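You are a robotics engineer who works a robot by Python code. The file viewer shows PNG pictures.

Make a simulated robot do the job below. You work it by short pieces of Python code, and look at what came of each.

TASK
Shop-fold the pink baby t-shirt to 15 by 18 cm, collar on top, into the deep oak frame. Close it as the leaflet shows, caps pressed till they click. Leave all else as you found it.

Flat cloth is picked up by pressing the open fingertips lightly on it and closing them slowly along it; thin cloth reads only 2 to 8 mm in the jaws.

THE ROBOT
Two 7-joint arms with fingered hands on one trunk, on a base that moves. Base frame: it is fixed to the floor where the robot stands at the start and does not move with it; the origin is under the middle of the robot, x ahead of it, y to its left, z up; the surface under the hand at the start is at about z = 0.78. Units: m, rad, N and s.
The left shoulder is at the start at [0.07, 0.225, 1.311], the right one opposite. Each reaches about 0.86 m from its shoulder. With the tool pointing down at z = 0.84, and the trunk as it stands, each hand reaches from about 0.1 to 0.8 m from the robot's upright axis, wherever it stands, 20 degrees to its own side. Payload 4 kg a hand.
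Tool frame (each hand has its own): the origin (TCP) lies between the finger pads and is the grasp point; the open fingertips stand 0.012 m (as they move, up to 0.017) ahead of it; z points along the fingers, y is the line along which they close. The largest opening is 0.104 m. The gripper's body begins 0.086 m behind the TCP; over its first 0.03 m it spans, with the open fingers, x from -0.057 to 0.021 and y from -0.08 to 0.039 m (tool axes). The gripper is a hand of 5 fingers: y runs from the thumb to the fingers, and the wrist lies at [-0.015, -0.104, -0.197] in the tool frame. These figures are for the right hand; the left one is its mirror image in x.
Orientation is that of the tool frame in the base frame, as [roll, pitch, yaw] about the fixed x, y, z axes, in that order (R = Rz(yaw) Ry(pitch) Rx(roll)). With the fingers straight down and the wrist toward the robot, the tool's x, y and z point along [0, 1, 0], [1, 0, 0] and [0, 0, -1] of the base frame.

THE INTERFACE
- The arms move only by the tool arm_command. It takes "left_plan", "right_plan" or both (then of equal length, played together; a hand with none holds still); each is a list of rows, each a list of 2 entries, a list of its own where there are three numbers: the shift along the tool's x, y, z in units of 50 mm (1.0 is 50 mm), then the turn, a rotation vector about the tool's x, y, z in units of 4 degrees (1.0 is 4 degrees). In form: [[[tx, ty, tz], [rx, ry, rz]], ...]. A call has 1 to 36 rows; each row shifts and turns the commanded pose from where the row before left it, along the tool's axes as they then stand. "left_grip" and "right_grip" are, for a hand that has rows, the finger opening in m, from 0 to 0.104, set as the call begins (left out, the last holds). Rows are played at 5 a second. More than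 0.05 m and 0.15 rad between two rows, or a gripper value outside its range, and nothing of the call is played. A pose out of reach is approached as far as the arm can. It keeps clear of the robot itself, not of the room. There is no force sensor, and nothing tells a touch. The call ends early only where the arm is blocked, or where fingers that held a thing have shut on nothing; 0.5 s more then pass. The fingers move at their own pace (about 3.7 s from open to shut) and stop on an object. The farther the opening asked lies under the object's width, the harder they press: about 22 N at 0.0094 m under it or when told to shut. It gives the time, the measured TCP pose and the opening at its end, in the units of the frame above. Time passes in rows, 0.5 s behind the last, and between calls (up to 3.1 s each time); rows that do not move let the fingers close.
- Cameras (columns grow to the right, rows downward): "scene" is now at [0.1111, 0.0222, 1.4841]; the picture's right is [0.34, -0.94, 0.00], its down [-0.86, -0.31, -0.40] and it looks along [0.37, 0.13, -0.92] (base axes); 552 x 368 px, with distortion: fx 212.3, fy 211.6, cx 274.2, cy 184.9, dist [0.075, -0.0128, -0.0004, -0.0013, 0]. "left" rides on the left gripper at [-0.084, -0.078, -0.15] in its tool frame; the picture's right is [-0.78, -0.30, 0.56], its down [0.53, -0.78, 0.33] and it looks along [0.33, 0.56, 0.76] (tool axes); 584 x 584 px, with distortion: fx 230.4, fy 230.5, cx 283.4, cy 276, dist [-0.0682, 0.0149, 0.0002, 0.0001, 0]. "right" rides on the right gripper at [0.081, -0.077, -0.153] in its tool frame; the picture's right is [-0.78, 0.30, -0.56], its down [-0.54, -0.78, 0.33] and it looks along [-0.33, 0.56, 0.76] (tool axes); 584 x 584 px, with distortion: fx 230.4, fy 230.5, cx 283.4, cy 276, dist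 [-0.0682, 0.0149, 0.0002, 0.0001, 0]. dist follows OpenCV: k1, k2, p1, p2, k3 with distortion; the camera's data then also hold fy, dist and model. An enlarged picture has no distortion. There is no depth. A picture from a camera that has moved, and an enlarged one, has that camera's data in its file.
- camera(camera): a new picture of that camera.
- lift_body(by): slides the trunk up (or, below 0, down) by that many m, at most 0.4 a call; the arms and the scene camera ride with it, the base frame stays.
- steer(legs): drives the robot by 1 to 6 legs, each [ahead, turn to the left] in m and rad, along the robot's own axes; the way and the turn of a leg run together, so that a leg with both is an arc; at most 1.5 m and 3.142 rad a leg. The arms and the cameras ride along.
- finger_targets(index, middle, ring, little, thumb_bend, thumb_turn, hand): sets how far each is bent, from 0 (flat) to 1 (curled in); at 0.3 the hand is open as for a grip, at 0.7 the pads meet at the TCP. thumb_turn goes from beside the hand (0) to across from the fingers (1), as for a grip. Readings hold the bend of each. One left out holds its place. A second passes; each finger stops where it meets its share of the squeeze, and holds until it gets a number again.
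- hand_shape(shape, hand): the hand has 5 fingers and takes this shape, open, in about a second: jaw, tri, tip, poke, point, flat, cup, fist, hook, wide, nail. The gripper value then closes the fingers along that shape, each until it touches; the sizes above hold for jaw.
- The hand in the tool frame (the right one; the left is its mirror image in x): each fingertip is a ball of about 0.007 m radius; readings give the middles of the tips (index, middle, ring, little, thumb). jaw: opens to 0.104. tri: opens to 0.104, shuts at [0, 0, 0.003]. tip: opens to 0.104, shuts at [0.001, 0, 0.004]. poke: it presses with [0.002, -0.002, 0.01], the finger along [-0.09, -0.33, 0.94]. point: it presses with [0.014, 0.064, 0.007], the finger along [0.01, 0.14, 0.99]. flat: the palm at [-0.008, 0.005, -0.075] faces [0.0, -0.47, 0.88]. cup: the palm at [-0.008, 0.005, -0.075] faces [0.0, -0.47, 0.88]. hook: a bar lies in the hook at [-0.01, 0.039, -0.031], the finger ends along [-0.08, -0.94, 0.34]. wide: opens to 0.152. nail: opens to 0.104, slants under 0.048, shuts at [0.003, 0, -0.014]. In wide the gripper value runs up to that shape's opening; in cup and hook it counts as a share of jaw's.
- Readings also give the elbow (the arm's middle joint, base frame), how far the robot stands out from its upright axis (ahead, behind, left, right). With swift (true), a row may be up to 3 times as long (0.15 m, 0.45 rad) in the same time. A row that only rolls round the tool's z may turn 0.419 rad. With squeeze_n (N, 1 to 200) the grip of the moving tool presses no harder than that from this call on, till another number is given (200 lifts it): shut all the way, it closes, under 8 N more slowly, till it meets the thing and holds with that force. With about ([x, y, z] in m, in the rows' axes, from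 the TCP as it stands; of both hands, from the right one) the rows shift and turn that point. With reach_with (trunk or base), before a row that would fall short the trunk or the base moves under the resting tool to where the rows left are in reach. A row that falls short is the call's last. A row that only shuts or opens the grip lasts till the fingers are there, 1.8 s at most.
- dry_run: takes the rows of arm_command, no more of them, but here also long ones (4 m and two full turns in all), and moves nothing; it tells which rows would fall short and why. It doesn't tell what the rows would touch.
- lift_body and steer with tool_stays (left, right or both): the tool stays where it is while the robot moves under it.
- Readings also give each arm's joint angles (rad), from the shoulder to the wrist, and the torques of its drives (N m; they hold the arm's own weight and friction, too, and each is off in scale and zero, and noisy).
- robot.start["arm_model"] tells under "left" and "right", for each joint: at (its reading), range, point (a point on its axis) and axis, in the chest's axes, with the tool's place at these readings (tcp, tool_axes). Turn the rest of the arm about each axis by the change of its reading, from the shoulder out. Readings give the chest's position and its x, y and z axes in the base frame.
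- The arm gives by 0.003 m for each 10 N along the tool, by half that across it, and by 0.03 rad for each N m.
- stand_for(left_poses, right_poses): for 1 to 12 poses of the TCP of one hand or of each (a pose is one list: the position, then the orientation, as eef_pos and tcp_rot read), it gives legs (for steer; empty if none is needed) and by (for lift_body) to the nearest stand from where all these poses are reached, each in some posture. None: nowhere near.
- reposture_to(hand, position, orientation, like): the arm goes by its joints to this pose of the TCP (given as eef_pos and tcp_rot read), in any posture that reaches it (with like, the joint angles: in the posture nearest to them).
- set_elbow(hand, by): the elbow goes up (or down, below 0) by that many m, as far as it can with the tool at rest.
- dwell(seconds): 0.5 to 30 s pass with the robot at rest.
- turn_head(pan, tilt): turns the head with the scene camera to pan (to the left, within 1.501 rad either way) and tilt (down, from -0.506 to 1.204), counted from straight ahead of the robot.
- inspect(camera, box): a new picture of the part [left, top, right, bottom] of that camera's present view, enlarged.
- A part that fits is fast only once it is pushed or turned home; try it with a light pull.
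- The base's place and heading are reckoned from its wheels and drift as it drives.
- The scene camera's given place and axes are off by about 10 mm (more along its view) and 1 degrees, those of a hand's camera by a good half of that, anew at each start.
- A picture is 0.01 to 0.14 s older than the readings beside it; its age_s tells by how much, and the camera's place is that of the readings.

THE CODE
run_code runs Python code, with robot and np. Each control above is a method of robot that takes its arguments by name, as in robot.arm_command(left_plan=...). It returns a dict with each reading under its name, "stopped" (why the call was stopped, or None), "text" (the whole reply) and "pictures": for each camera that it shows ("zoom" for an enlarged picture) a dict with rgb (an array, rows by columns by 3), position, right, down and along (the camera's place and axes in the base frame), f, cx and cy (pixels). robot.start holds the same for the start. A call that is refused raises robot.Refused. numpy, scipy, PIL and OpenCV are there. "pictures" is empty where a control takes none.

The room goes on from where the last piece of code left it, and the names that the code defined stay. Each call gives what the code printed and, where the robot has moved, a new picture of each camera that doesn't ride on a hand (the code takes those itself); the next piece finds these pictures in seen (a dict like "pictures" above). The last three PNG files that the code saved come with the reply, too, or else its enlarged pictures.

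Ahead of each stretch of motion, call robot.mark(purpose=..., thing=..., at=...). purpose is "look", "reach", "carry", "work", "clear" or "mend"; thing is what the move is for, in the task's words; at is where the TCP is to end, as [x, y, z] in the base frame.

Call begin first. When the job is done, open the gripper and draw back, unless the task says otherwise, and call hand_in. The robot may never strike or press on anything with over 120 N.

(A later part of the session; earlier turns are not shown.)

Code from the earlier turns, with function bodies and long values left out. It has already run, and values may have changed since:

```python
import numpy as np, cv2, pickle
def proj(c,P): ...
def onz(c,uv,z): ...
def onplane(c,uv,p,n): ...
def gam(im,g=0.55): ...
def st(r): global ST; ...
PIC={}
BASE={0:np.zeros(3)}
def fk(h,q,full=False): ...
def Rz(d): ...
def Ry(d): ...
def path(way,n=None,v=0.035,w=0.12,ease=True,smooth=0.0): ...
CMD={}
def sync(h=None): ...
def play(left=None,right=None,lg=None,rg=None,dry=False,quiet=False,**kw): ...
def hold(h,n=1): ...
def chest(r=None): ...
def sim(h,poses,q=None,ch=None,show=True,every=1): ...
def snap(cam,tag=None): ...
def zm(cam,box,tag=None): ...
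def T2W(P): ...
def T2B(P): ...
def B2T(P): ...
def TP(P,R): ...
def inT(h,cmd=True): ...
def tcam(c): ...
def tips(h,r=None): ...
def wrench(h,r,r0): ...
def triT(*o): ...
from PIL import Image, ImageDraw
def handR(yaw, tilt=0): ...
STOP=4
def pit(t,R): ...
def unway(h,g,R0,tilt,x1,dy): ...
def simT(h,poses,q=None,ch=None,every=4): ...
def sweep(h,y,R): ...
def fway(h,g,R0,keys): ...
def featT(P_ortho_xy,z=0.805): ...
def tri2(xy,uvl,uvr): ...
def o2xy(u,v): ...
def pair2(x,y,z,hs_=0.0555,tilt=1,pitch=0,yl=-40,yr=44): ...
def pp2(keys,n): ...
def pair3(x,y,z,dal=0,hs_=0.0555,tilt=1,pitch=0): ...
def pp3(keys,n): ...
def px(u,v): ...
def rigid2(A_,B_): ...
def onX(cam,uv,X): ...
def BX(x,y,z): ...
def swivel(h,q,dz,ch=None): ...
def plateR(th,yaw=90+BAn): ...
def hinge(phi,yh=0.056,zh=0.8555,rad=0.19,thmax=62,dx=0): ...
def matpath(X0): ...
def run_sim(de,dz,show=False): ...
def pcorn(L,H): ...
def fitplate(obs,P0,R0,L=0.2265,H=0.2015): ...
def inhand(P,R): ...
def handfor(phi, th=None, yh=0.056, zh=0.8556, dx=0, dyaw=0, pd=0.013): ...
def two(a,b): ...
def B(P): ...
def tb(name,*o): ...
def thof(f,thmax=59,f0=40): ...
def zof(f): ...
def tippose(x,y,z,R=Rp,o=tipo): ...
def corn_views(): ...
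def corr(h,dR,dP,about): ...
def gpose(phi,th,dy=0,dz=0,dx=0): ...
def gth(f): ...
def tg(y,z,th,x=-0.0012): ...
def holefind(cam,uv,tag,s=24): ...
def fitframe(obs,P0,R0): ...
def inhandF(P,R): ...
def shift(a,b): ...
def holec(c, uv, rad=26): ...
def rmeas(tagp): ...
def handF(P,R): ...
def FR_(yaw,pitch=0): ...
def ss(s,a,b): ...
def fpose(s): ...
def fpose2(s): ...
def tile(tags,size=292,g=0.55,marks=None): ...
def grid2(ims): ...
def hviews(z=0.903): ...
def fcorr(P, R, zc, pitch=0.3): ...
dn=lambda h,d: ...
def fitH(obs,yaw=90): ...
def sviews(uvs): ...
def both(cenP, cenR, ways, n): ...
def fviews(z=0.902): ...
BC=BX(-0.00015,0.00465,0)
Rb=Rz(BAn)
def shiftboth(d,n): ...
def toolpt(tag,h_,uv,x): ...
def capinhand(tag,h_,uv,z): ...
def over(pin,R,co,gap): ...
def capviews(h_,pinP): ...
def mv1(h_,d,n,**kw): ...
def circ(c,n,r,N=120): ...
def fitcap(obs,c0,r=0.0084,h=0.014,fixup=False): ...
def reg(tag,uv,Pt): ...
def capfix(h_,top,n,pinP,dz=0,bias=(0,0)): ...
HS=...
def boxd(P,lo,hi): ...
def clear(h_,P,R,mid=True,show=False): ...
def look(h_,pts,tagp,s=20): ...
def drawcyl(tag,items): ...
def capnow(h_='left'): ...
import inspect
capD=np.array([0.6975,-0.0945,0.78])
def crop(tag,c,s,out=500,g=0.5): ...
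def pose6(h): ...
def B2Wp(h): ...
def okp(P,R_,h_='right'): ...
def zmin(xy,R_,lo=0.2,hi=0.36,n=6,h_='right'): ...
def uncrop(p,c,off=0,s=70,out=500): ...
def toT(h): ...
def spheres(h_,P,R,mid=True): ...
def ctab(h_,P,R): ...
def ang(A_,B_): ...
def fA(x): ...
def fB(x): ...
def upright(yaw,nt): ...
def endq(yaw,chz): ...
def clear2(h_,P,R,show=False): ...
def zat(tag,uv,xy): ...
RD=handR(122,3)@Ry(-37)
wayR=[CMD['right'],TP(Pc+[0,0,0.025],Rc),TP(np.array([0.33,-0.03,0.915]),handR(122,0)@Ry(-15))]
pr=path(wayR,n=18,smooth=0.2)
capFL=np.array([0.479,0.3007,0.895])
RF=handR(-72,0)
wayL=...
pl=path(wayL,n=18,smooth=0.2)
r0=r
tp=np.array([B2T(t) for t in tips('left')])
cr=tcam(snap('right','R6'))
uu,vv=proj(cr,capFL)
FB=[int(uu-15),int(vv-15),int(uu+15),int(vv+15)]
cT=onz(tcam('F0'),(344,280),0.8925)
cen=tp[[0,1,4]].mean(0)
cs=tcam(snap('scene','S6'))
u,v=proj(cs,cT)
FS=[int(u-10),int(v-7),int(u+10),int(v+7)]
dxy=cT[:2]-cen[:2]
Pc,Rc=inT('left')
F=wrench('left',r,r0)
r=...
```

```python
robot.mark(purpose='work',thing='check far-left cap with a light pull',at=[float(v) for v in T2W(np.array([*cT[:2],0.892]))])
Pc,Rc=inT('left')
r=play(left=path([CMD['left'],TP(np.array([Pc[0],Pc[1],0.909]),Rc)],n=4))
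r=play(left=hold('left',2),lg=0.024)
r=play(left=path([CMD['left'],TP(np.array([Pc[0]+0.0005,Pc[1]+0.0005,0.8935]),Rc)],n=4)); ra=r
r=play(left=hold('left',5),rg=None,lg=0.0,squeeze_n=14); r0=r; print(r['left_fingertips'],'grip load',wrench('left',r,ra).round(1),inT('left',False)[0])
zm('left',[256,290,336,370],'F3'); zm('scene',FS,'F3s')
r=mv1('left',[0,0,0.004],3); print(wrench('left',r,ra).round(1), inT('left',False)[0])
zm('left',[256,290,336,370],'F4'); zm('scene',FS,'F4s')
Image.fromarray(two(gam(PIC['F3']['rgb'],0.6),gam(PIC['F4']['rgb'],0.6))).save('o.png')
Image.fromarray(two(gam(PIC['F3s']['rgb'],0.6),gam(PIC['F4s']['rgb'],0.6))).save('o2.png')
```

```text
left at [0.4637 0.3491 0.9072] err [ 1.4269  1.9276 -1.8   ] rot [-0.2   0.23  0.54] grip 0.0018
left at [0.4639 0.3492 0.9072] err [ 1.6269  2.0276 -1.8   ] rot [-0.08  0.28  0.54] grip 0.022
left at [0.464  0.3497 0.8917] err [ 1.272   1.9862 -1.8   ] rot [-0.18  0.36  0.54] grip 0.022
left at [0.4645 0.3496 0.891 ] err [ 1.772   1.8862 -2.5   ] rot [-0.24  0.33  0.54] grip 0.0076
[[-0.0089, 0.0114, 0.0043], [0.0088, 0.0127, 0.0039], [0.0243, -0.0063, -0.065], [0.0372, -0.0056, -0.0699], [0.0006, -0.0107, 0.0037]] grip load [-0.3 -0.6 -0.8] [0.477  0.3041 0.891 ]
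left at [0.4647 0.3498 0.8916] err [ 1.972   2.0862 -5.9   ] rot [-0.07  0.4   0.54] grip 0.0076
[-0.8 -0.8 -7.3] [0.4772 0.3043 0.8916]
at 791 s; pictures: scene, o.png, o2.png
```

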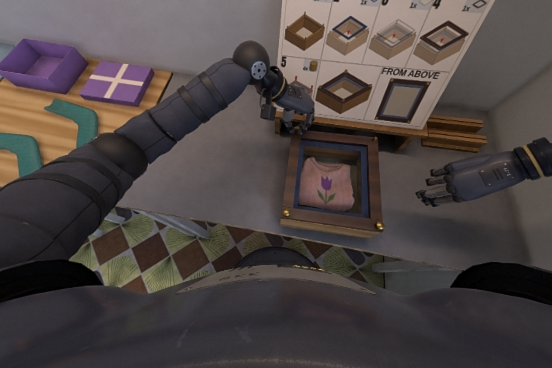

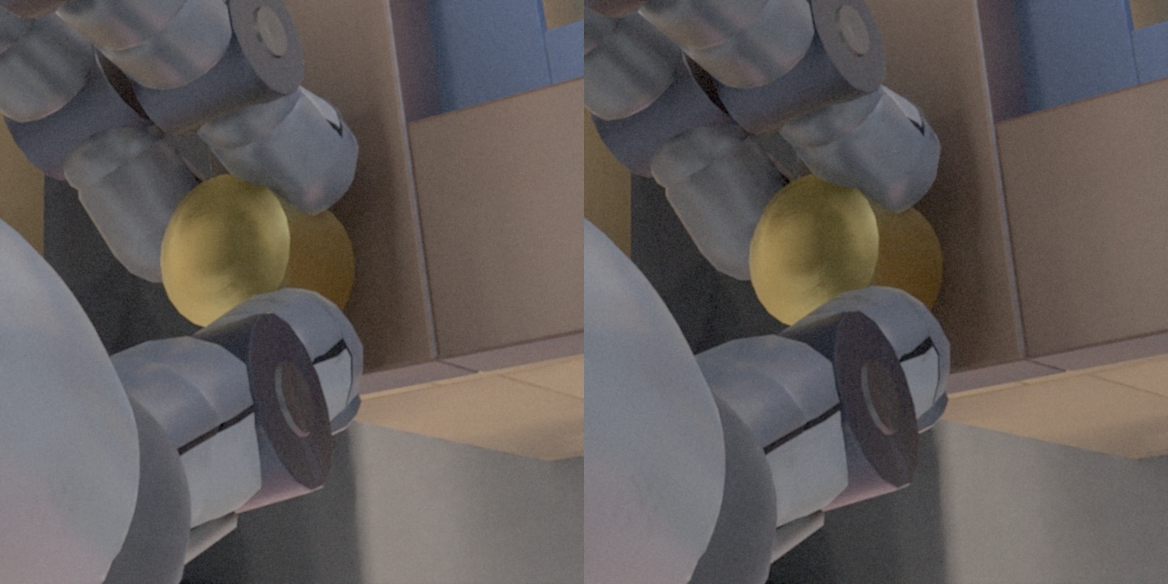

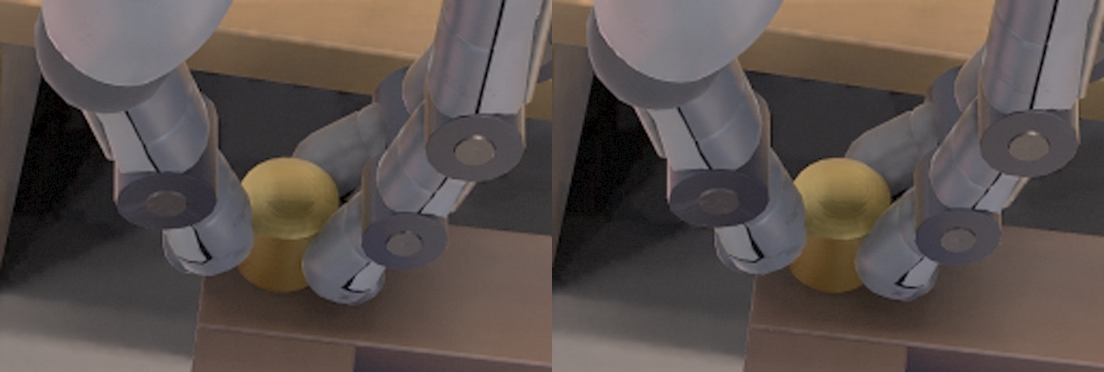

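```python
robot.mark(purpose='clear',thing='far-left cap',at=[float(v) for v in T2W(np.array([0.27,0.47,0.95]))])
r=play(left=hold('left',2),lg=0.028,squeeze_n=200)
Pc,Rc=inT('left')
r=play(left=path([CMD['left'],TP(Pc+[0,0,0.025],Rc),TP(np.array([0.27,0.47,0.95]),Rc)],n=10,smooth=0.2)); sync()
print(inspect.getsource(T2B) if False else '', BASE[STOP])
cp,cR=chest(); hd=ST['robot x, y, heading']
def stance(a,t,chz):
    th=hd[2]; 
    if abs(t)<1e-6: dx,dy=a,0
    else: dx,dy=a/t*np.sin(t),a/t*(1-np.cos(t))
    p=np.array([cp[0]+dx*np.cos(th)-dy*np.sin(th),cp[1]+dx*np.sin(th)+dy*np.cos(th),chz]); return p,Rz(np.degrees(t))@cR
PD=capD+[0,0,0.0105]-RD@np.array([0,0,0.004])
qn=np.array(ST['right_joint angles'])
for a,t,chz in [(0.10,0,1.23),(0.14,0,1.23),(0.17,0,1.23),(0.14,0,1.15),(0.14,-0.3,1.2),(0.17,-0.5,1.23),(0.14,0.2,1.23)]:
    ch=stance(a,t,chz); p0,R0_,_,_=fk('right',qn,True); h0=(ch[1]@p0+ch[0],ch[1]@R0_)
    pr=path([h0,TP(np.array([0.56,-0.095,0.87]),RD),TP(PD+[0,0,0.03],RD),TP(PD,RD)],n=20)
    qs=sim('right',pr,q=qn,ch=ch,show=False); p_,R_,P_,_=fk('right',qs[-1],True); Pw=P_@ch[1].T+ch[0]
    print(a,t,chz,'base',B2T(ch[0]).round(3),'h0',B2T(h0[0]).round(3),'e%.3f'%np.linalg.norm(ch[1]@p_+ch[0]-pr[-1][0]),qs[-1].round(2),'sh',B2T(Pw[1]).round(3),'elb',B2T(Pw[3]).round(3),'minY',min(B2T((fk('right',q,True)[2]@ch[1].T+ch[0])[3])[1] for q in qs).round(3))
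```

```text
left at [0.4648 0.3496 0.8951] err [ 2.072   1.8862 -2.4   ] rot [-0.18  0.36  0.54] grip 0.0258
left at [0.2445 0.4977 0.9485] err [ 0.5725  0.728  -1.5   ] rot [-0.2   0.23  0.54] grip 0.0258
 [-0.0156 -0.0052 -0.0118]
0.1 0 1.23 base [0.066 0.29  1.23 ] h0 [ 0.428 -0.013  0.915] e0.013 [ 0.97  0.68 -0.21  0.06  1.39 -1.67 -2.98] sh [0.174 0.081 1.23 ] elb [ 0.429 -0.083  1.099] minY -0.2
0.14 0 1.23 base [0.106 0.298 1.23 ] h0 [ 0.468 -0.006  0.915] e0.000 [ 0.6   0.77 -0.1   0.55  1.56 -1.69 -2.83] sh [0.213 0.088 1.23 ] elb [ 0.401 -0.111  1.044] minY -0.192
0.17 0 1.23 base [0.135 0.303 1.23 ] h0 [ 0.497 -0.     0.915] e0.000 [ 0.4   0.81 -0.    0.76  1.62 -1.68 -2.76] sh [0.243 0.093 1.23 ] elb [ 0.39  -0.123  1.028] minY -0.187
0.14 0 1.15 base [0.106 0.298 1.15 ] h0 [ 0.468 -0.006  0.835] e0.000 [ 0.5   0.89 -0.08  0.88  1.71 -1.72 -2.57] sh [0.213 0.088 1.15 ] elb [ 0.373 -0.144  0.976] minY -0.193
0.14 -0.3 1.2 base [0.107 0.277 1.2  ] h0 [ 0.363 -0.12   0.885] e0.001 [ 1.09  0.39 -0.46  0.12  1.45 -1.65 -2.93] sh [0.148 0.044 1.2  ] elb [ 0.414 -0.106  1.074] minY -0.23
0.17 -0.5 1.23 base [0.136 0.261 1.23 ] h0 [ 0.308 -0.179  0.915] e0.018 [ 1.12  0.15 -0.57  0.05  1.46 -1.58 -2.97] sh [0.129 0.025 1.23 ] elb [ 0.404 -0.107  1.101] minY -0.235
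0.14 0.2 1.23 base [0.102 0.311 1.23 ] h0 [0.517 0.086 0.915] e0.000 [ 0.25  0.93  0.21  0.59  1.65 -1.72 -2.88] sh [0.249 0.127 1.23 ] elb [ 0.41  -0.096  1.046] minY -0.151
at 795 s; pictures: scene
```

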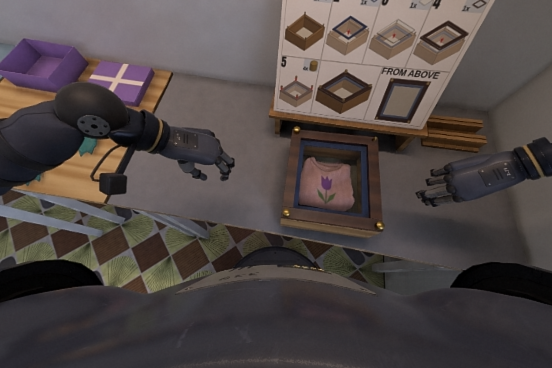

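```python
c5=tcam('R5')
for uv in [(398,232),(430,143),(500,262),(584,278)]:
    print(uv,[onplane(c5,uv,np.array([0,y,0]),np.array([0,1.,0])).round(3).tolist() for y in (0.15,0.2,0.27)])
cl=tcam(snap('left','L7')); cr=tcam(snap('right','R7'))
Image.fromarray(two(gam(PIC['L7']['rgb'],0.6),gam(PIC['R7']['rgb'],0.6))).save('o.png')
```

```text
(398, 232) [[0.128, 0.15, 0.976], [0.118, 0.2, 0.994], [0.106, 0.27, 1.019]]
(430, 143) [[0.03, 0.15, 0.975], [0.002, 0.2, 0.992], [-0.037, 0.27, 1.017]]
(500, 262) [[0.121, 0.15, 1.094], [0.111, 0.2, 1.134], [0.096, 0.27, 1.191]]
(584, 278) [[0.107, 0.15, 1.187], [0.094, 0.2, 1.246], [0.076, 0.27, 1.328]]
at 795 s; pictures: o.png
```

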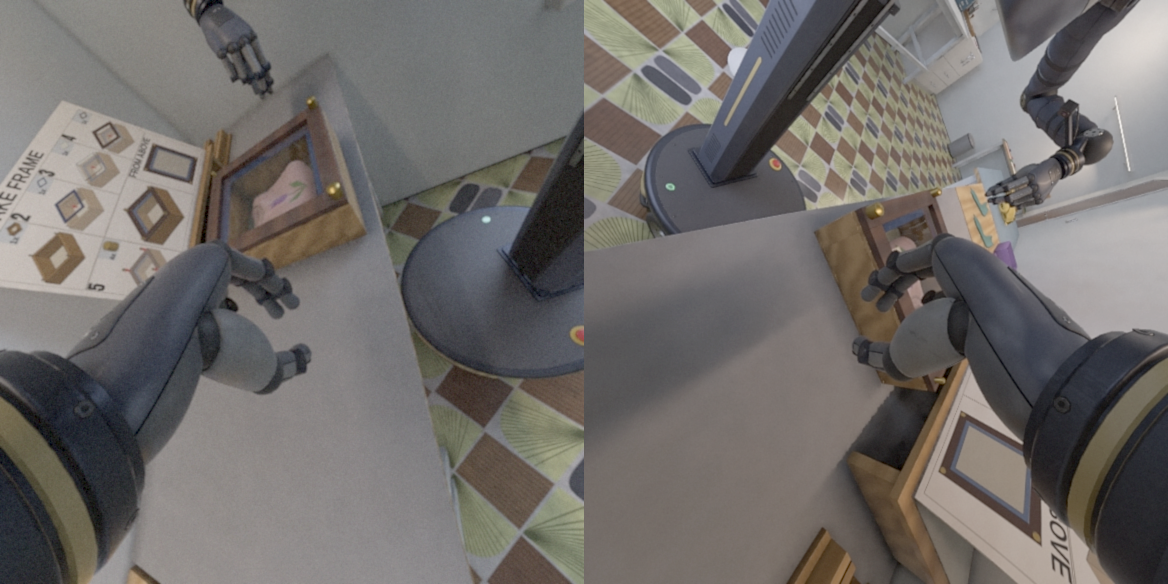

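```python
cs=tcam(snap('scene','S7'))
REF={'FR':np.array([0.4875,0.0836,0.8905]),'FL':np.array([0.477,0.3015,0.895]),'D':capD+[0,0,0.016]}
def scz(tagp,cs):
    ims=[]
    for k,P_ in REF.items():
        u,v=proj(cs,P_); zm('scene',[int(u-12),int(v-8),int(u+12),int(v+8)],tagp+k); ims.append(gam(PIC[tagp+k]['rgb'],0.6))
    return two(two(ims[0],ims[1]),ims[2])
i0=scz('b',cs)
robot.mark(purpose='reach',thing='last cap, by the wall',at=[float(v) for v in T2W(PD)])
r=robot.hand_shape(shape='tip',hand='right'); st(r)
r=robot.steer(legs=[[0.15,0.0]]); st(r); STOP=5; BASE[5]=BASE[4].copy(); sync(); print(r['stopped'],r['robot x, y, heading'],inT('right')[0],inT('left')[0])
cs=tcam(snap('scene','S8')); i1=scz('a',cs)
Image.fromarray(np.vstack([i0,i1])).save('o.png')
```

```text
None [0.1073, 0.3145, 0.266] [ 0.4793 -0.0035  0.9154] [0.4185 0.4973 0.9486]
at 802 s; pictures: scene, o.png
```

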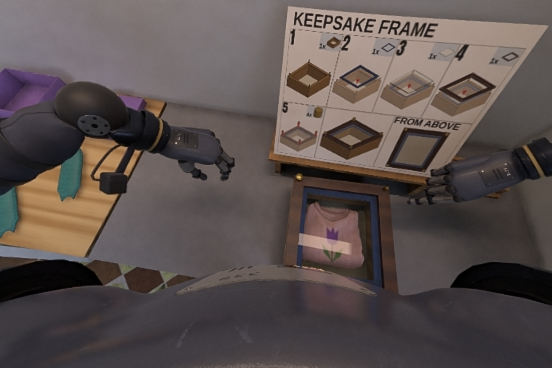

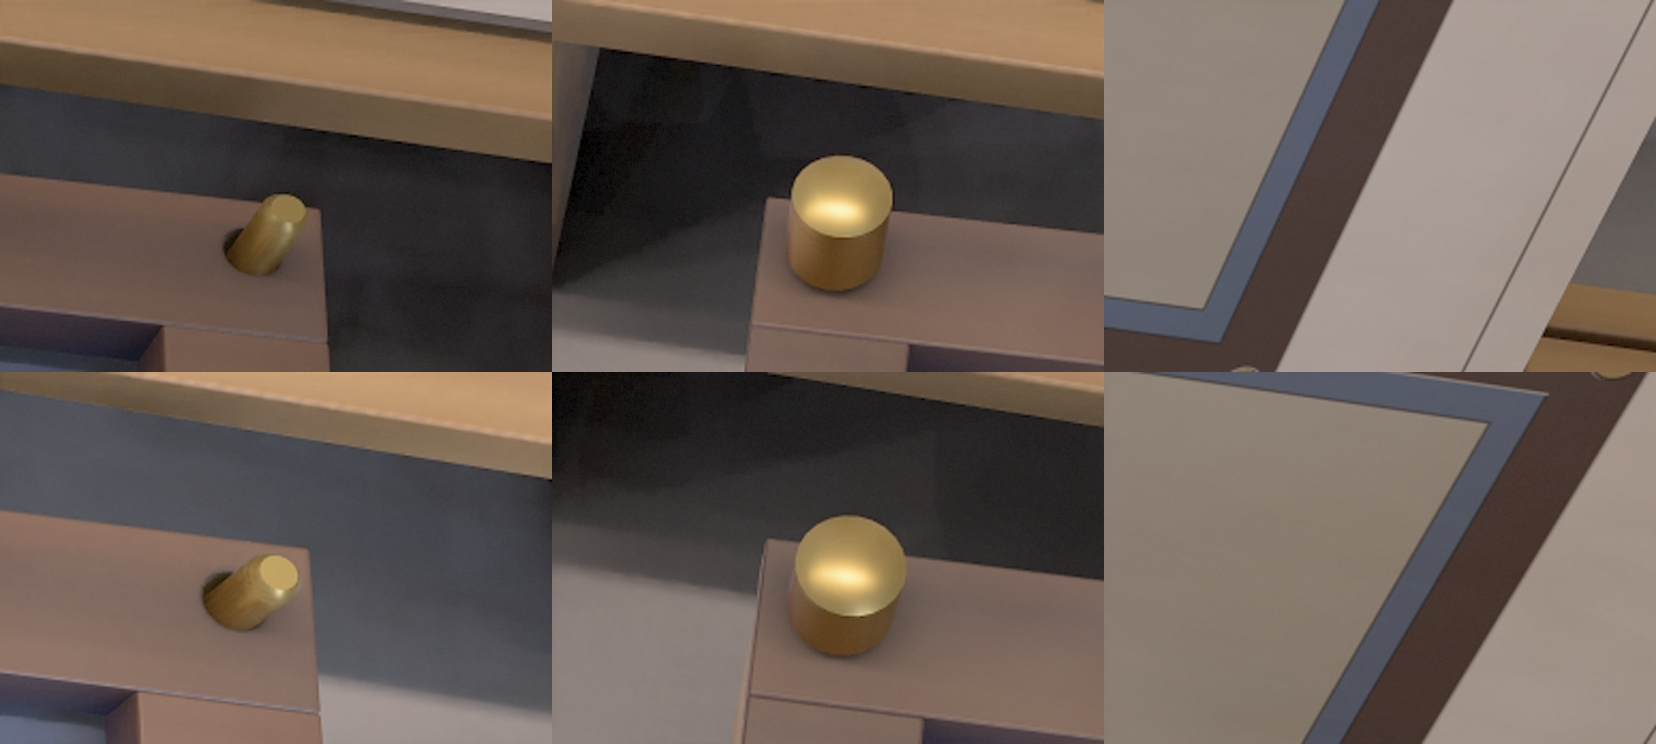

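```python
for k,a_,b_,z in (('FR',(288,211),(280,203),0.8905),('FL',(215,198),(216,168),0.877),('FR',(320,210),(308,177),0.877)):
    p0_=onz(tcam('b'+k),a_,z); p1_=onz(tcam('a'+k),b_,z); print(k,p0_.round(4),(p1_-p0_).round(4))
cr=tcam(snap('right','R8')); print(proj(cr,capD+[0,0,0.01]))
Image.fromarray(np.array(Image.fromarray(gam(PIC['R8']['rgb'],0.6)).resize((1168,1168),Image.BICUBIC))).save('o.png')
```

```text
FR [0.4852 0.0838 0.8905] [ 0.0014 -0.0006 -0.    ]
FL [0.4874 0.3137 0.877 ] [ 0.0009 -0.0007  0.    ]
FR [0.4972 0.0728 0.877 ] [ 0.0014 -0.0003  0.    ]
[224.1679 543.3207]
at 804 s; pictures: o.png
```

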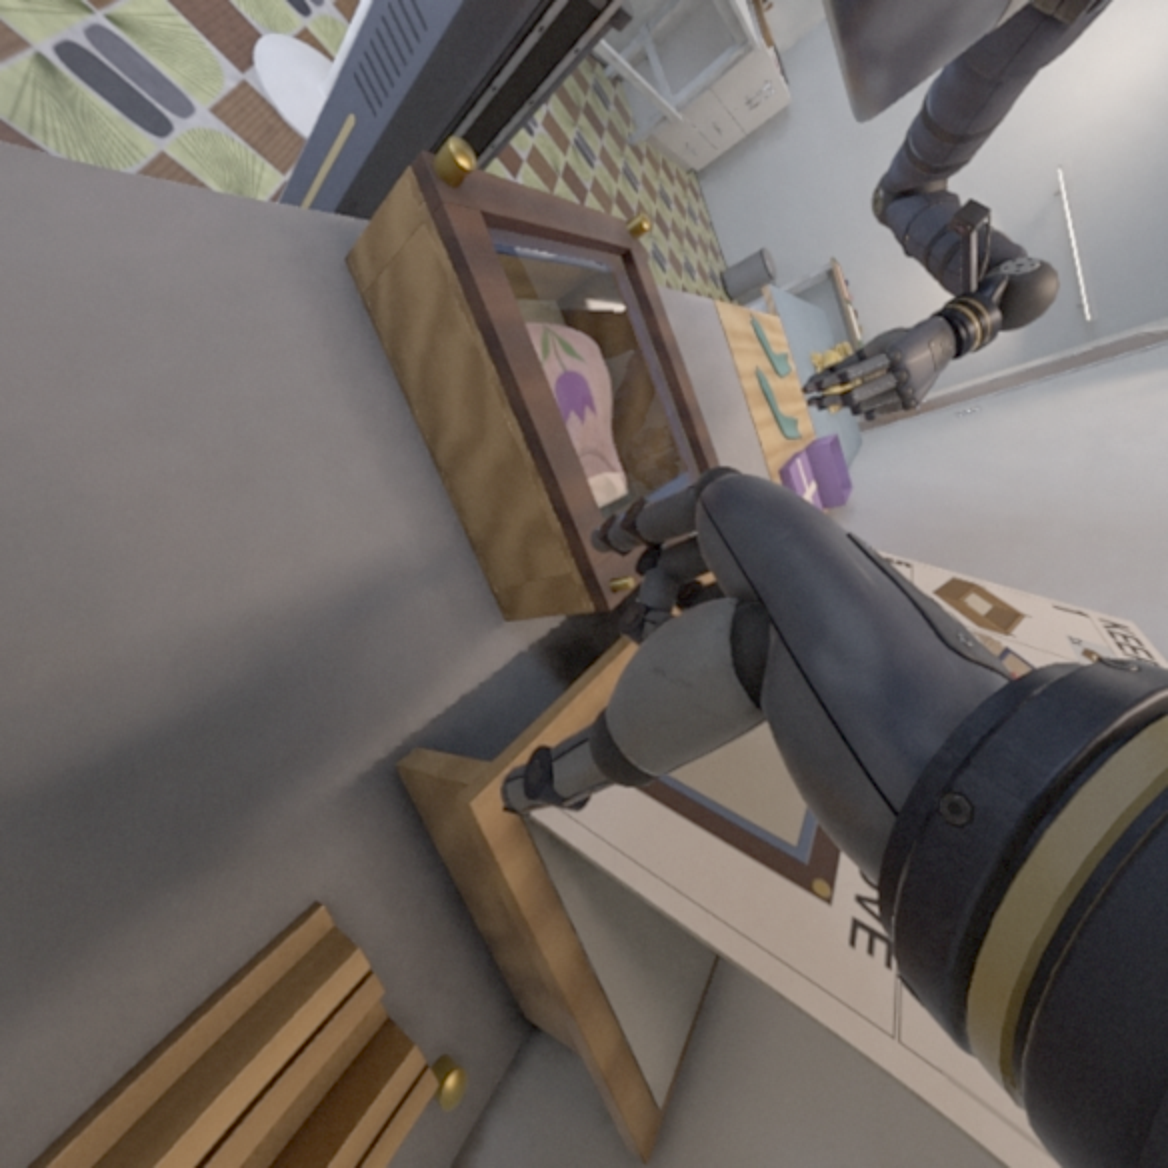

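```python
def drawboxes(tag,s=2):
    cc=tcam(tag); im=Image.fromarray(gam(PIC[tag]['rgb'],0.6)).resize((584*s,584*s),Image.BICUBIC); dr=ImageDraw.Draw(im)
    def seg(a,b,col):
        pts=[]
        for t in np.linspace(0,1,12):
            Q=np.array(a)*(1-t)+np.array(b)*t
            dd=(Q-cc['position']); dd/=np.linalg.norm(dd)
            if dd@cc['along']>0.45: pts.append(tuple((np.array(proj(cc,Q))+0.5)*s-0.5))
        if len(pts)>1: dr.line(pts,fill=col,width=1)
    def bx(lo,hi,col):
        for i in range(3):
            for a in (0,1):
                for b in (0,1):
                    p=[0,0,0]; q=[0,0,0]; j,k=[m for m in range(3) if m!=i]
                    p[i]=lo[i]; q[i]=hi[i]; p[j]=q[j]=(lo,hi)[a][j]; p[k]=q[k]=(lo,hi)[b][k]; seg(p,q,col)
    bx([0.527,-0.059,0.861],[0.74,0.394,0.876],'red'); bx([0.53,-0.039,0.78],[0.74,-0.023,0.861],'yellow'); bx([0.563,-0.266,0.78],[0.669,-0.103,0.812],'cyan')
    seg([0.74,-0.32,0.78],[0.74,0.0,0.78],'lime'); seg([0.544,-0.046,0.88],[0.69,-0.046,1.144],'magenta')
    return im
drawboxes('R8').crop((150,650,900,1168)).resize((1500,1036),Image.BICUBIC).save('o.png')
```

```text
at 804 s; pictures: o.png
```

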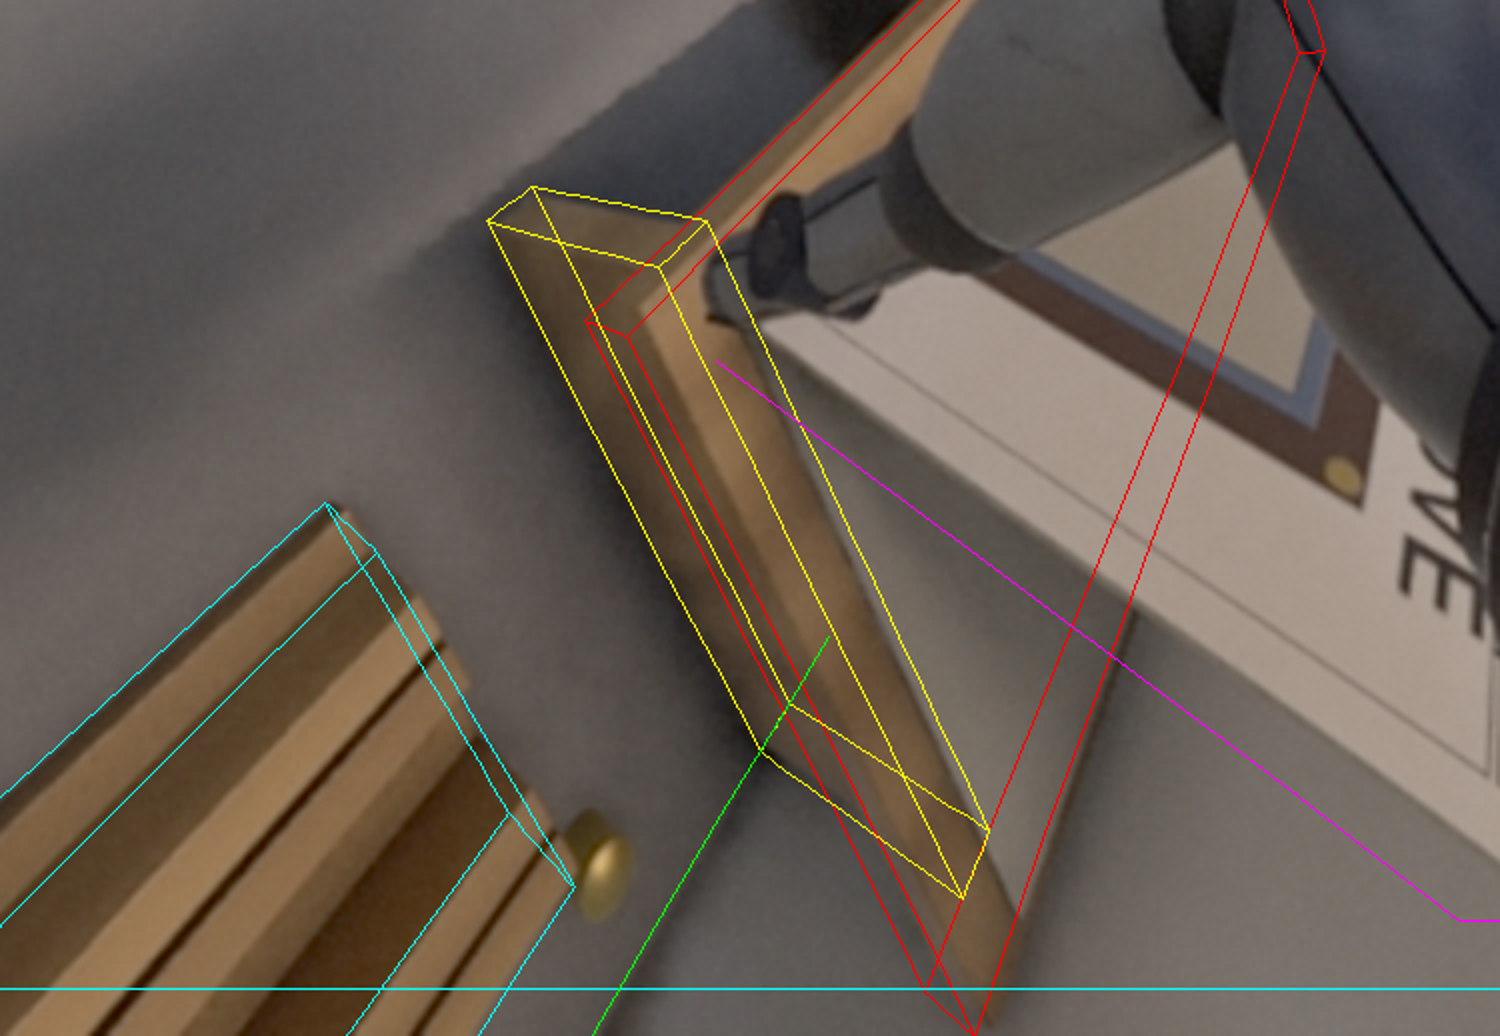

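```python
Q0=np.array([s[0] for s in HS+[((-0.010,0.039,-0.073),0.012),((-0.010,0.028,-0.033),0.012),((-0.010,0.003,-0.033),0.011)]]); Q0[:3,0]=[0.0,0.002,0.004]
rr0=np.array([s[1] for s in HS]+[0.012,0.012,0.011])
def cl3(P,R,show=False):
    Q=P+Q0@R.T; Qb=(Q-BC)@Rb; u_=np.array([0.146,0,0.264]); u_/=np.linalg.norm(u_); nn=np.array([-u_[2],0,u_[0]]); Ql=np.c_[(Q-[0.544,0,0.88])@u_,Q[:,1],(Q-[0.544,0,0.88])@nn]
    d=dict(wall=0.742-Q[:,0],rwall=Q[:,1]+0.3205,box=boxd(Qb,[-0.137,-0.122,0.78],[0.137,0.122,0.89]),plat=boxd(Q,[0.527,-0.055,0.861],[0.745,0.394,0.876]),
        legR=boxd(Q,[0.53,-0.039,0.78],[0.745,-0.023,0.87]),leaf=boxd(Ql,[0,-0.04,-0.008],[0.31,0.382,0.002]),rack=boxd(Q,[0.563,-0.266,0.78],[0.669,-0.101,0.812]))
    o={k:((v-rr0).min(),int((v-rr0).argmin())) for k,v in d.items()}
    if show: print({k:(round(float(v[0]),3),v[1]) for k,v in o.items() if v[0]<0.03})
    return min(v[0] for v in o.values())
zm('right',[209,528,239,558],'D1')
RD=handR(121,3)@Ry(-36); PD=capD+[0,0,0.0105]-RD@np.array([0,0,0.004]); cl3(PD,RD,True)
def hp(x): return np.array(x[:3]),handR(x[3],3)@Ry(-x[4])
cands=[]
for dx in (-0.03,-0.02,-0.01,0):
  for dy in (-0.015,-0.01,-0.005,0):
    for yaw in (110,115,121,127):
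      for pt in (28,36,42):
        x1=np.array([*(PD+[dx,dy,0.035]),yaw,pt]); x0=np.array([*PD,121,36])
        c_=min(cl3(*hp(x0+(x1-x0)*t)) for t in (0.25,0.5,0.75,1)); cands.append((c_,dx,dy,yaw,pt))
cands.sort(reverse=True); print(np.round(cands[:6],3))
```

```text
{'wall': (0.026, 11), 'rwall': (0.028, 17), 'plat': (0.013, 5), 'legR': (0.025, 2), 'rack': (0.011, 28)}
[[  0.012   0.     -0.005 115.     42.   ]
 [  0.012  -0.01   -0.005 115.     42.   ]
 [  0.012   0.     -0.01  110.     36.   ]
 [  0.012   0.     -0.005 121.     36.   ]
 [  0.012   0.     -0.005 121.     42.   ]
 [  0.012   0.     -0.01  110.     42.   ]]
at 806 s; pictures: 1645_zoom.png
```

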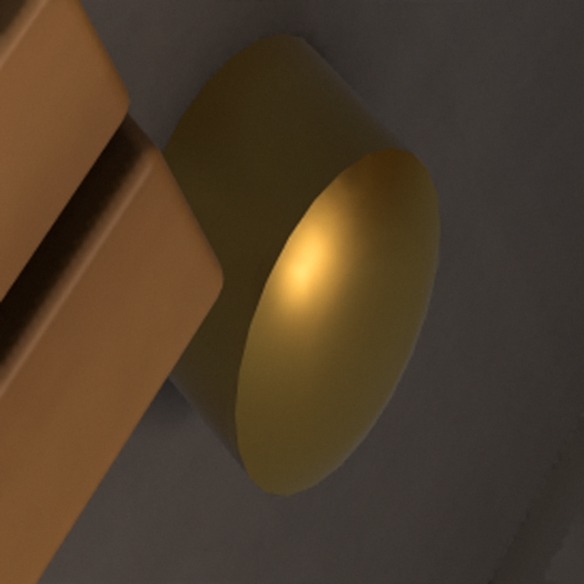

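```python
cD=onz(tcam('D1'),(338,321),0.7955); print(cD)
capD=np.array([cD[0],cD[1],0.781]); PD=capD+[0,0,0.0095]-RD@np.array([0.0005,-0.001,0.004]); print(PD); cl3(PD,RD,True)
W3=TP(PD+[-0.002,-0.006,0.032],handR(118,3)@Ry(-39))
wayD=[CMD['right'],TP(np.array([0.515,-0.09,0.89]),handR(116,2)@Ry(-30)),TP(np.array([0.62,-0.108,0.855]),handR(115,3)@Ry(-39)),W3]
pr=path(wayD,n=16,smooth=0.15)
print([round(float(cl3(*toT(h))),3) for h in pr]); cl3(*toT(pr[0]),True)
qs=simT('right',pr+[TP(PD,RD)],every=4)
d=play(right=pr+path([W3,TP(PD,RD)],n=4),dry=True,quiet=True)
```

```text
[ 0.6962 -0.0937  0.7955]
[ 0.6941 -0.094   0.7941]
{'wall': (0.027, 11), 'rwall': (0.03, 17), 'plat': (0.011, 5), 'legR': (0.023, 2), 'rack': (0.01, 28)}
[0.039, 0.032, 0.024, 0.022, 0.011, -0.001, -0.006, -0.002, 0.006, 0.011, 0.012, 0.014, 0.014, 0.013, 0.013, 0.014]
{}
r 0 e0.000 [-0.46  0.94  0.5   2.04  1.74 -1.67 -1.82] elb [ 0.205 -0.19   1.054] wr [ 0.503 -0.121  1.107]
r 4 e0.000 [-0.44  0.86  0.59  1.79  1.76 -1.66 -2.12] elb [ 0.197 -0.178  1.036] wr [ 0.505 -0.198  1.072]
r 8 e0.000 [-0.22  0.88  0.43  1.49  1.77 -1.61 -2.33] elb [ 0.244 -0.172  1.027] wr [ 0.548 -0.235  1.034]
r 12 e0.000 [ 0.13  0.86  0.2   1.11  1.73 -1.62 -2.54] elb [ 0.315 -0.152  1.023] wr [ 0.607 -0.255  0.997]
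r 16 e0.000 [ 0.49  0.79 -0.05  0.7   1.59 -1.67 -2.75] elb [ 0.39  -0.119  1.033] wr [ 0.663 -0.244  0.957]
every row is in reach
right fingertips at the last pose, as now bent (base frame): [[0.684, 0.018, 0.794], [0.703, -0.046, 0.837], [0.711, -0.044, 0.853], [0.717, -0.043, 0.865], [0.751, -0.076, 0.79]]
at 809 s; pictures: scene
```

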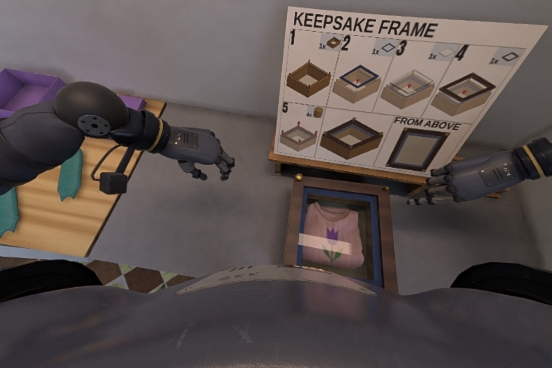

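```python
W1=TP(np.array([0.497,-0.105,0.885]),handR(115,2)@Ry(-33))
p1=path([CMD['right'],W1],n=12)
p2=path([W1,TP(np.array([0.62,-0.11,0.853]),handR(114,3)@Ry(-39)),W3],n=12,smooth=0.1)
print([round(float(cl3(*toT(h))),3) for h in p1+p2])
qs=simT('right',p1+p2,every=6)
d=play(right=p1+p2,dry=True,quiet=True)
if 'every row is in reach' in d['text'] and min(cl3(*toT(h)) for h in p1+p2)>0.01:
    r=play(right=p1,rg=0.026,squeeze_n=200); print(r['right_fingertips'],B2T(np.array(r['right_elbow'])))
    snap('right','R9'); drawboxes('R9').save('o.png')
```

```text
[0.041, 0.039, 0.036, 0.032, 0.03, 0.031, 0.035, 0.037, 0.036, 0.037, 0.032, 0.029, 0.028, 0.026, 0.021, 0.021, 0.018, 0.016, 0.016, 0.016, 0.015, 0.014, 0.014, 0.014]
r 0 e0.000 [-0.46  0.94  0.5   2.05  1.74 -1.67 -1.81] elb [ 0.206 -0.191  1.055] wr [ 0.503 -0.117  1.108]
r 6 e0.000 [-0.55  0.81  0.69  1.89  1.75 -1.69 -2.1 ] elb [ 0.169 -0.172  1.035] wr [ 0.475 -0.195  1.079]
r 12 e0.000 [-0.52  0.76  0.74  1.72  1.78 -1.69 -2.3 ] elb [ 0.166 -0.163  1.024] wr [ 0.464 -0.246  1.052]
r 18 e0.000 [-0.08  0.86  0.36  1.3   1.75 -1.61 -2.46] elb [ 0.271 -0.161  1.019] wr [ 0.567 -0.255  1.011]
r 23 e0.000 [ 0.36  0.82  0.07  0.88  1.65 -1.65 -2.64] elb [ 0.362 -0.133  1.028] wr [ 0.646 -0.252  0.983]
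every row is in reach
right fingertips at the last pose, as now bent (base frame): [[0.685, 0.013, 0.826], [0.698, -0.052, 0.868], [0.706, -0.052, 0.885], [0.712, -0.052, 0.896], [0.747, -0.084, 0.822]]
right at [ 0.5202 -0.0567  0.8849] err [ 0.4639 -0.4238 -0.1   ] rot [-0.27  0.09 -0.04] grip 0.0232
[[0.0001, 0.0197, 0.0048], [-0.0093, -0.0039, -0.0471], [-0.0247, -0.0076, -0.0562], [-0.0367, -0.0085, -0.0618], [-0.0004, -0.0216, 0.0032]] [ 0.1611 -0.1619  1.024 ]
at 814 s; pictures: scene, o.png
```

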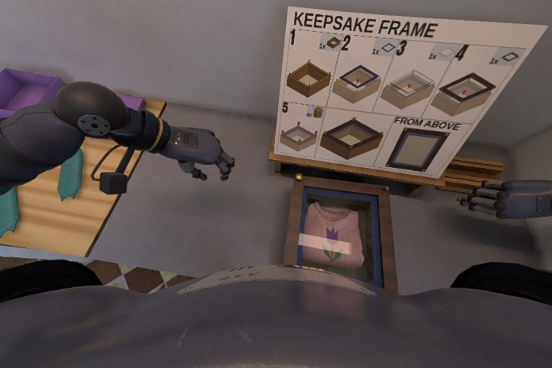

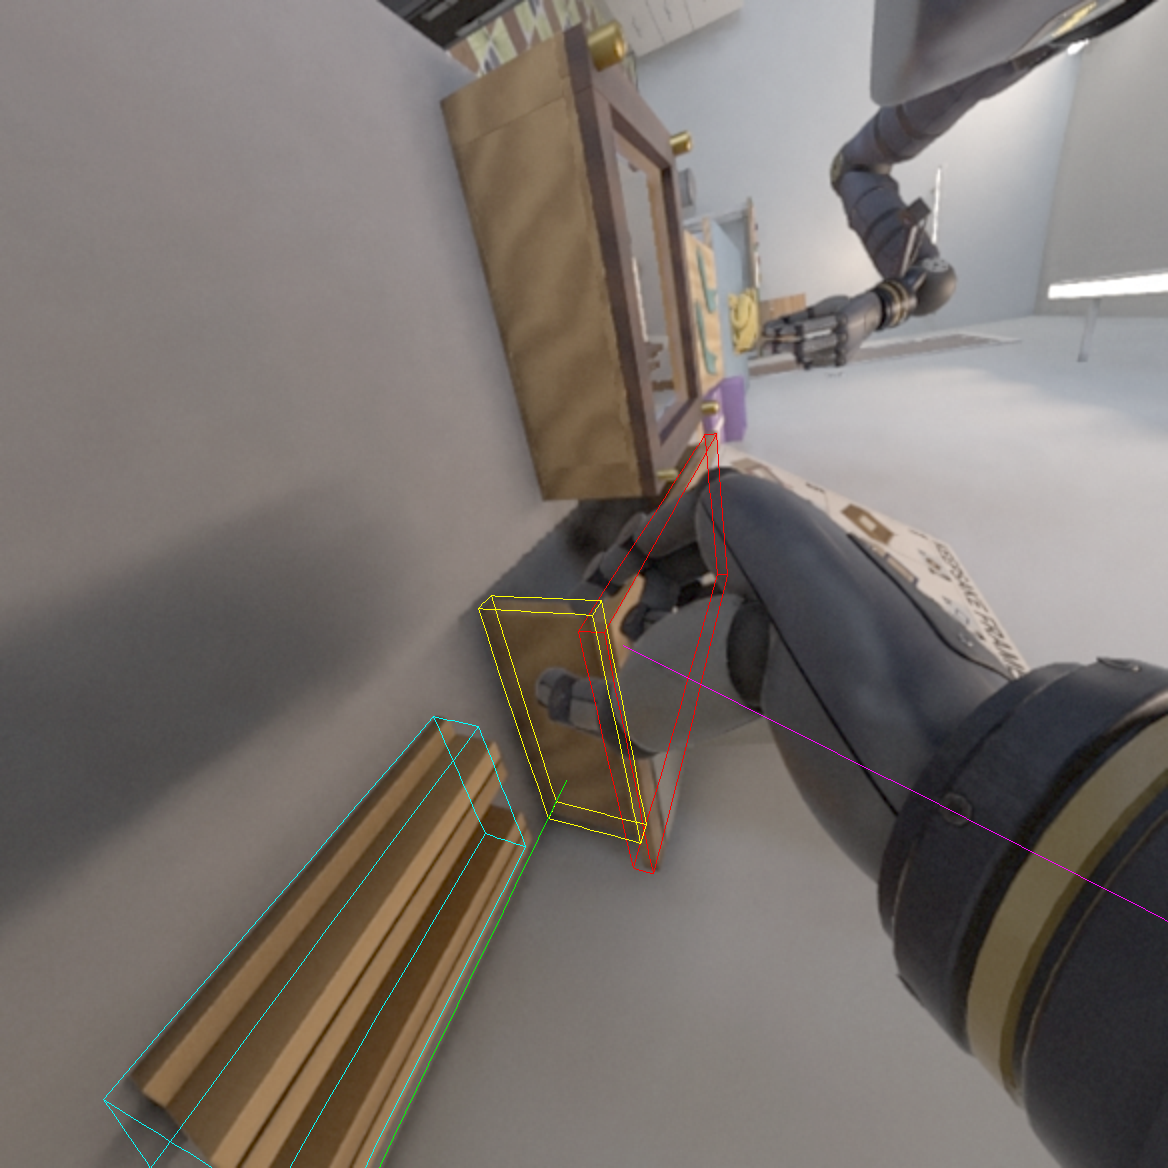

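```python
r=play(right=p2); r0=r; print(r['stopped'],r['right_joint angles'],r['chest position'])
zm('right',[230,280,350,400],'D2'); snap('right','R10')
Image.fromarray(two(gam(PIC['D2']['rgb'],0.6),gam(PIC['R10']['rgb'],0.6))).save('o.png')
```

```text
right at [ 0.7139 -0.0348  0.8254] err [ 0.2113 -0.312  -0.6775] rot [0.12 0.17 0.26] grip 0.0232
None [0.367, 0.81, 0.099, 0.871, 1.62, -1.674, -2.648] [0.1058, 0.3128, 1.2298]
at 817 s; pictures: scene, o.png
```

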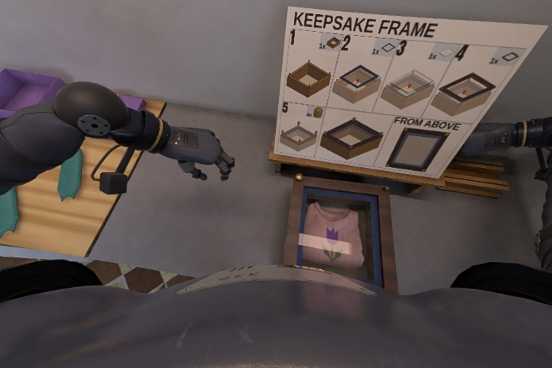

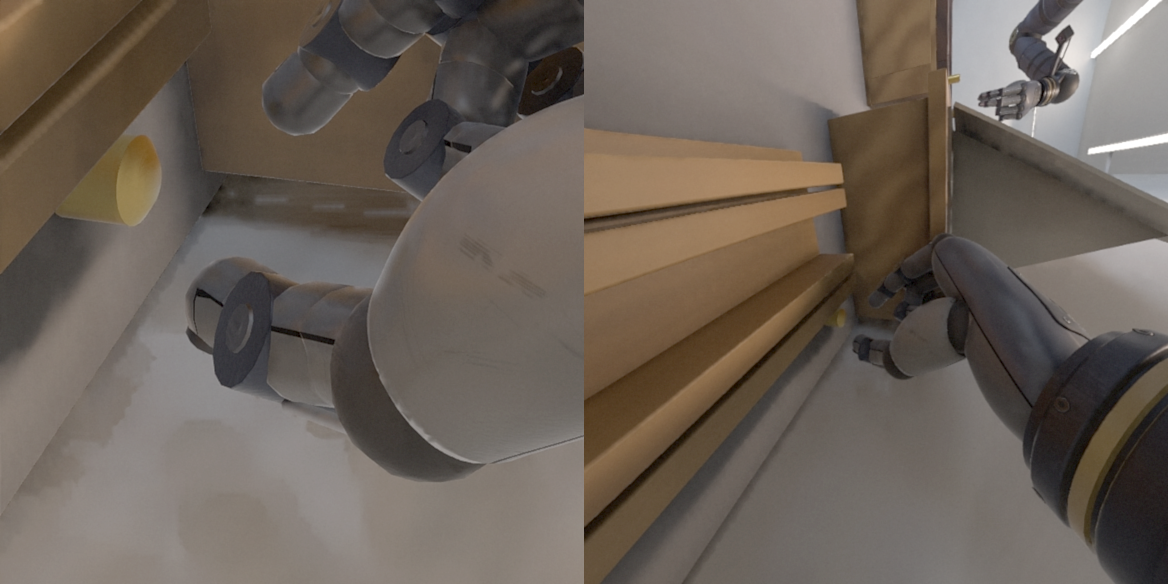

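```python
Pt,e=triT(('D2',1,(138,180)),('D1',1,(338,321))); print(Pt,e,onz(tcam('D2'),(138,180),0.7955))
ctD,cnD=fitcap([('D2','t',[(140,135),(158,160),(161,180),(150,212),(131,225),(117,200),(120,165)]),('D2','b',[(56,213)]),('D1','t',[(400,150),(438,215),(420,340),(360,440),(280,494),(237,410),(265,280),(330,185)]),('D1','b',[(285,35),(230,62),(180,125)])],Pt,h=0.015,fixup=True)
PD=np.array([ctD[0],ctD[1],ctD[2]-0.0055])-RD@np.array([0.0005,-0.0012,0.004]); print(PD); cl3(PD,RD,True)
print('camera sphere',(PD+RD@np.array([0.085,-0.085,-0.165])).round(3))
```

```text
[ 0.6982 -0.0935  0.7941] [0.0003, 0.0003] [ 0.697  -0.0954  0.7955]
top [ 0.698  -0.0933  0.7941] bottom [ 0.698  -0.0933  0.7791] tilt [-0.1  0. ] rms 2.78
[ 0.6958 -0.0934  0.7922]
{'wall': (0.025, 11), 'plat': (0.01, 5), 'legR': (0.022, 2), 'rack': (0.01, 28)}
camera sphere [ 0.6   -0.255  0.871]
at 817 s; pictures: none, as the robot has not moved
```

```python
PD=PD+[0,0,0.0012]
pr=path([CMD['right'],TP(PD+[0,-0.001,0.014],RD),TP(PD,RD)],n=7)
print([round(float(cl3(*toT(h))),3) for h in pr])
r=play(right=pr); r0=r; print(r['stopped'],r['right_joint angles'])
tp=np.array([B2T(t) for t in tips('right')]); print(tp[[0,4]].round(4),tp[[0,4]].mean(0).round(4))
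zm('right',[240,285,330,375],'D3')
Image.fromarray(gam(PIC['D3']['rgb'],0.6)).save('o.png')
```

```text
[0.013, 0.011, 0.009, 0.009, 0.011, 0.01, 0.01]
right at [ 0.7174 -0.0283  0.7934] err [ 0.5791 -0.713  -0.0294] rot [ 0.08  0.21 -0.15] grip 0.0232
None [0.501, 0.771, -0.007, 0.674, 1.536, -1.691, -2.752]
[[ 0.6885 -0.0757  0.7906]
 [ 0.7092 -0.1115  0.7898]] [ 0.6989 -0.0936  0.7902]
at 819 s; pictures: scene, o.png
```

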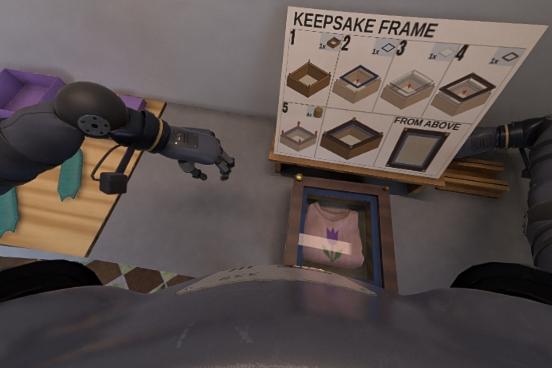

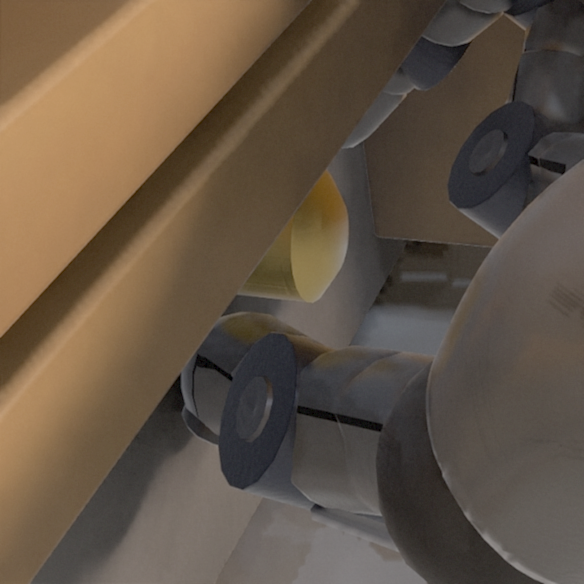

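```python
r=mv1('right',[-0.0005,0,-0.0005],1)
r=play(right=hold('right',6),rg=0.0,squeeze_n=8); print(r['right_fingertips'])
tp=np.array([B2T(t) for t in tips('right')]); print(tp[[0,4]].round(4),np.linalg.norm(tp[0]-tp[4]))
zm('right',[250,295,320,365],'D4')
if 0.025<np.linalg.norm(tp[0]-tp[4])<0.031:
    robot.mark(purpose='carry',thing='last cap to the far-right pin',at=[float(v) for v in T2W(np.array([0.487,0.083,0.91]))])
    r=mv1('right',[0,-0.001,0.012],4); print(r['right_fingertips'])
    zm('right',[250,295,320,365],'D5')
    Image.fromarray(two(gam(PIC['D4']['rgb'],0.6),gam(PIC['D5']['rgb'],0.6))).save('o.png')
```

```text
right at [ 0.7166 -0.0287  0.7929] err [ 0.2772 -1.0698 -0.0294] rot [ 0.03  0.11 -0.16] grip 0.0232
right at [ 0.7164 -0.0286  0.7925] err [ 0.0772 -0.9698 -0.4294] rot [ 0.03  0.11 -0.16] grip 0.0116
[[0.0003, 0.0143, 0.0045], [-0.0075, -0.0025, -0.0542], [-0.0246, -0.0055, -0.0606], [-0.0358, -0.007, -0.0673], [-0.0003, -0.0123, 0.0035]]
[[ 0.69   -0.0807  0.7895]
 [ 0.7035 -0.1037  0.7892]] 0.02662555163747794
right at [ 0.7168 -0.0296  0.8047] err [ 0.3908 -0.9736 -0.2294] rot [ 0.03  0.11 -0.05] grip 0.0114
[[0.0003, 0.0143, 0.0045], [-0.0075, -0.0025, -0.0542], [-0.0246, -0.0055, -0.0606], [-0.0358, -0.007, -0.0673], [-0.0003, -0.0123, 0.0035]]
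at 823 s; pictures: scene, o.png
```

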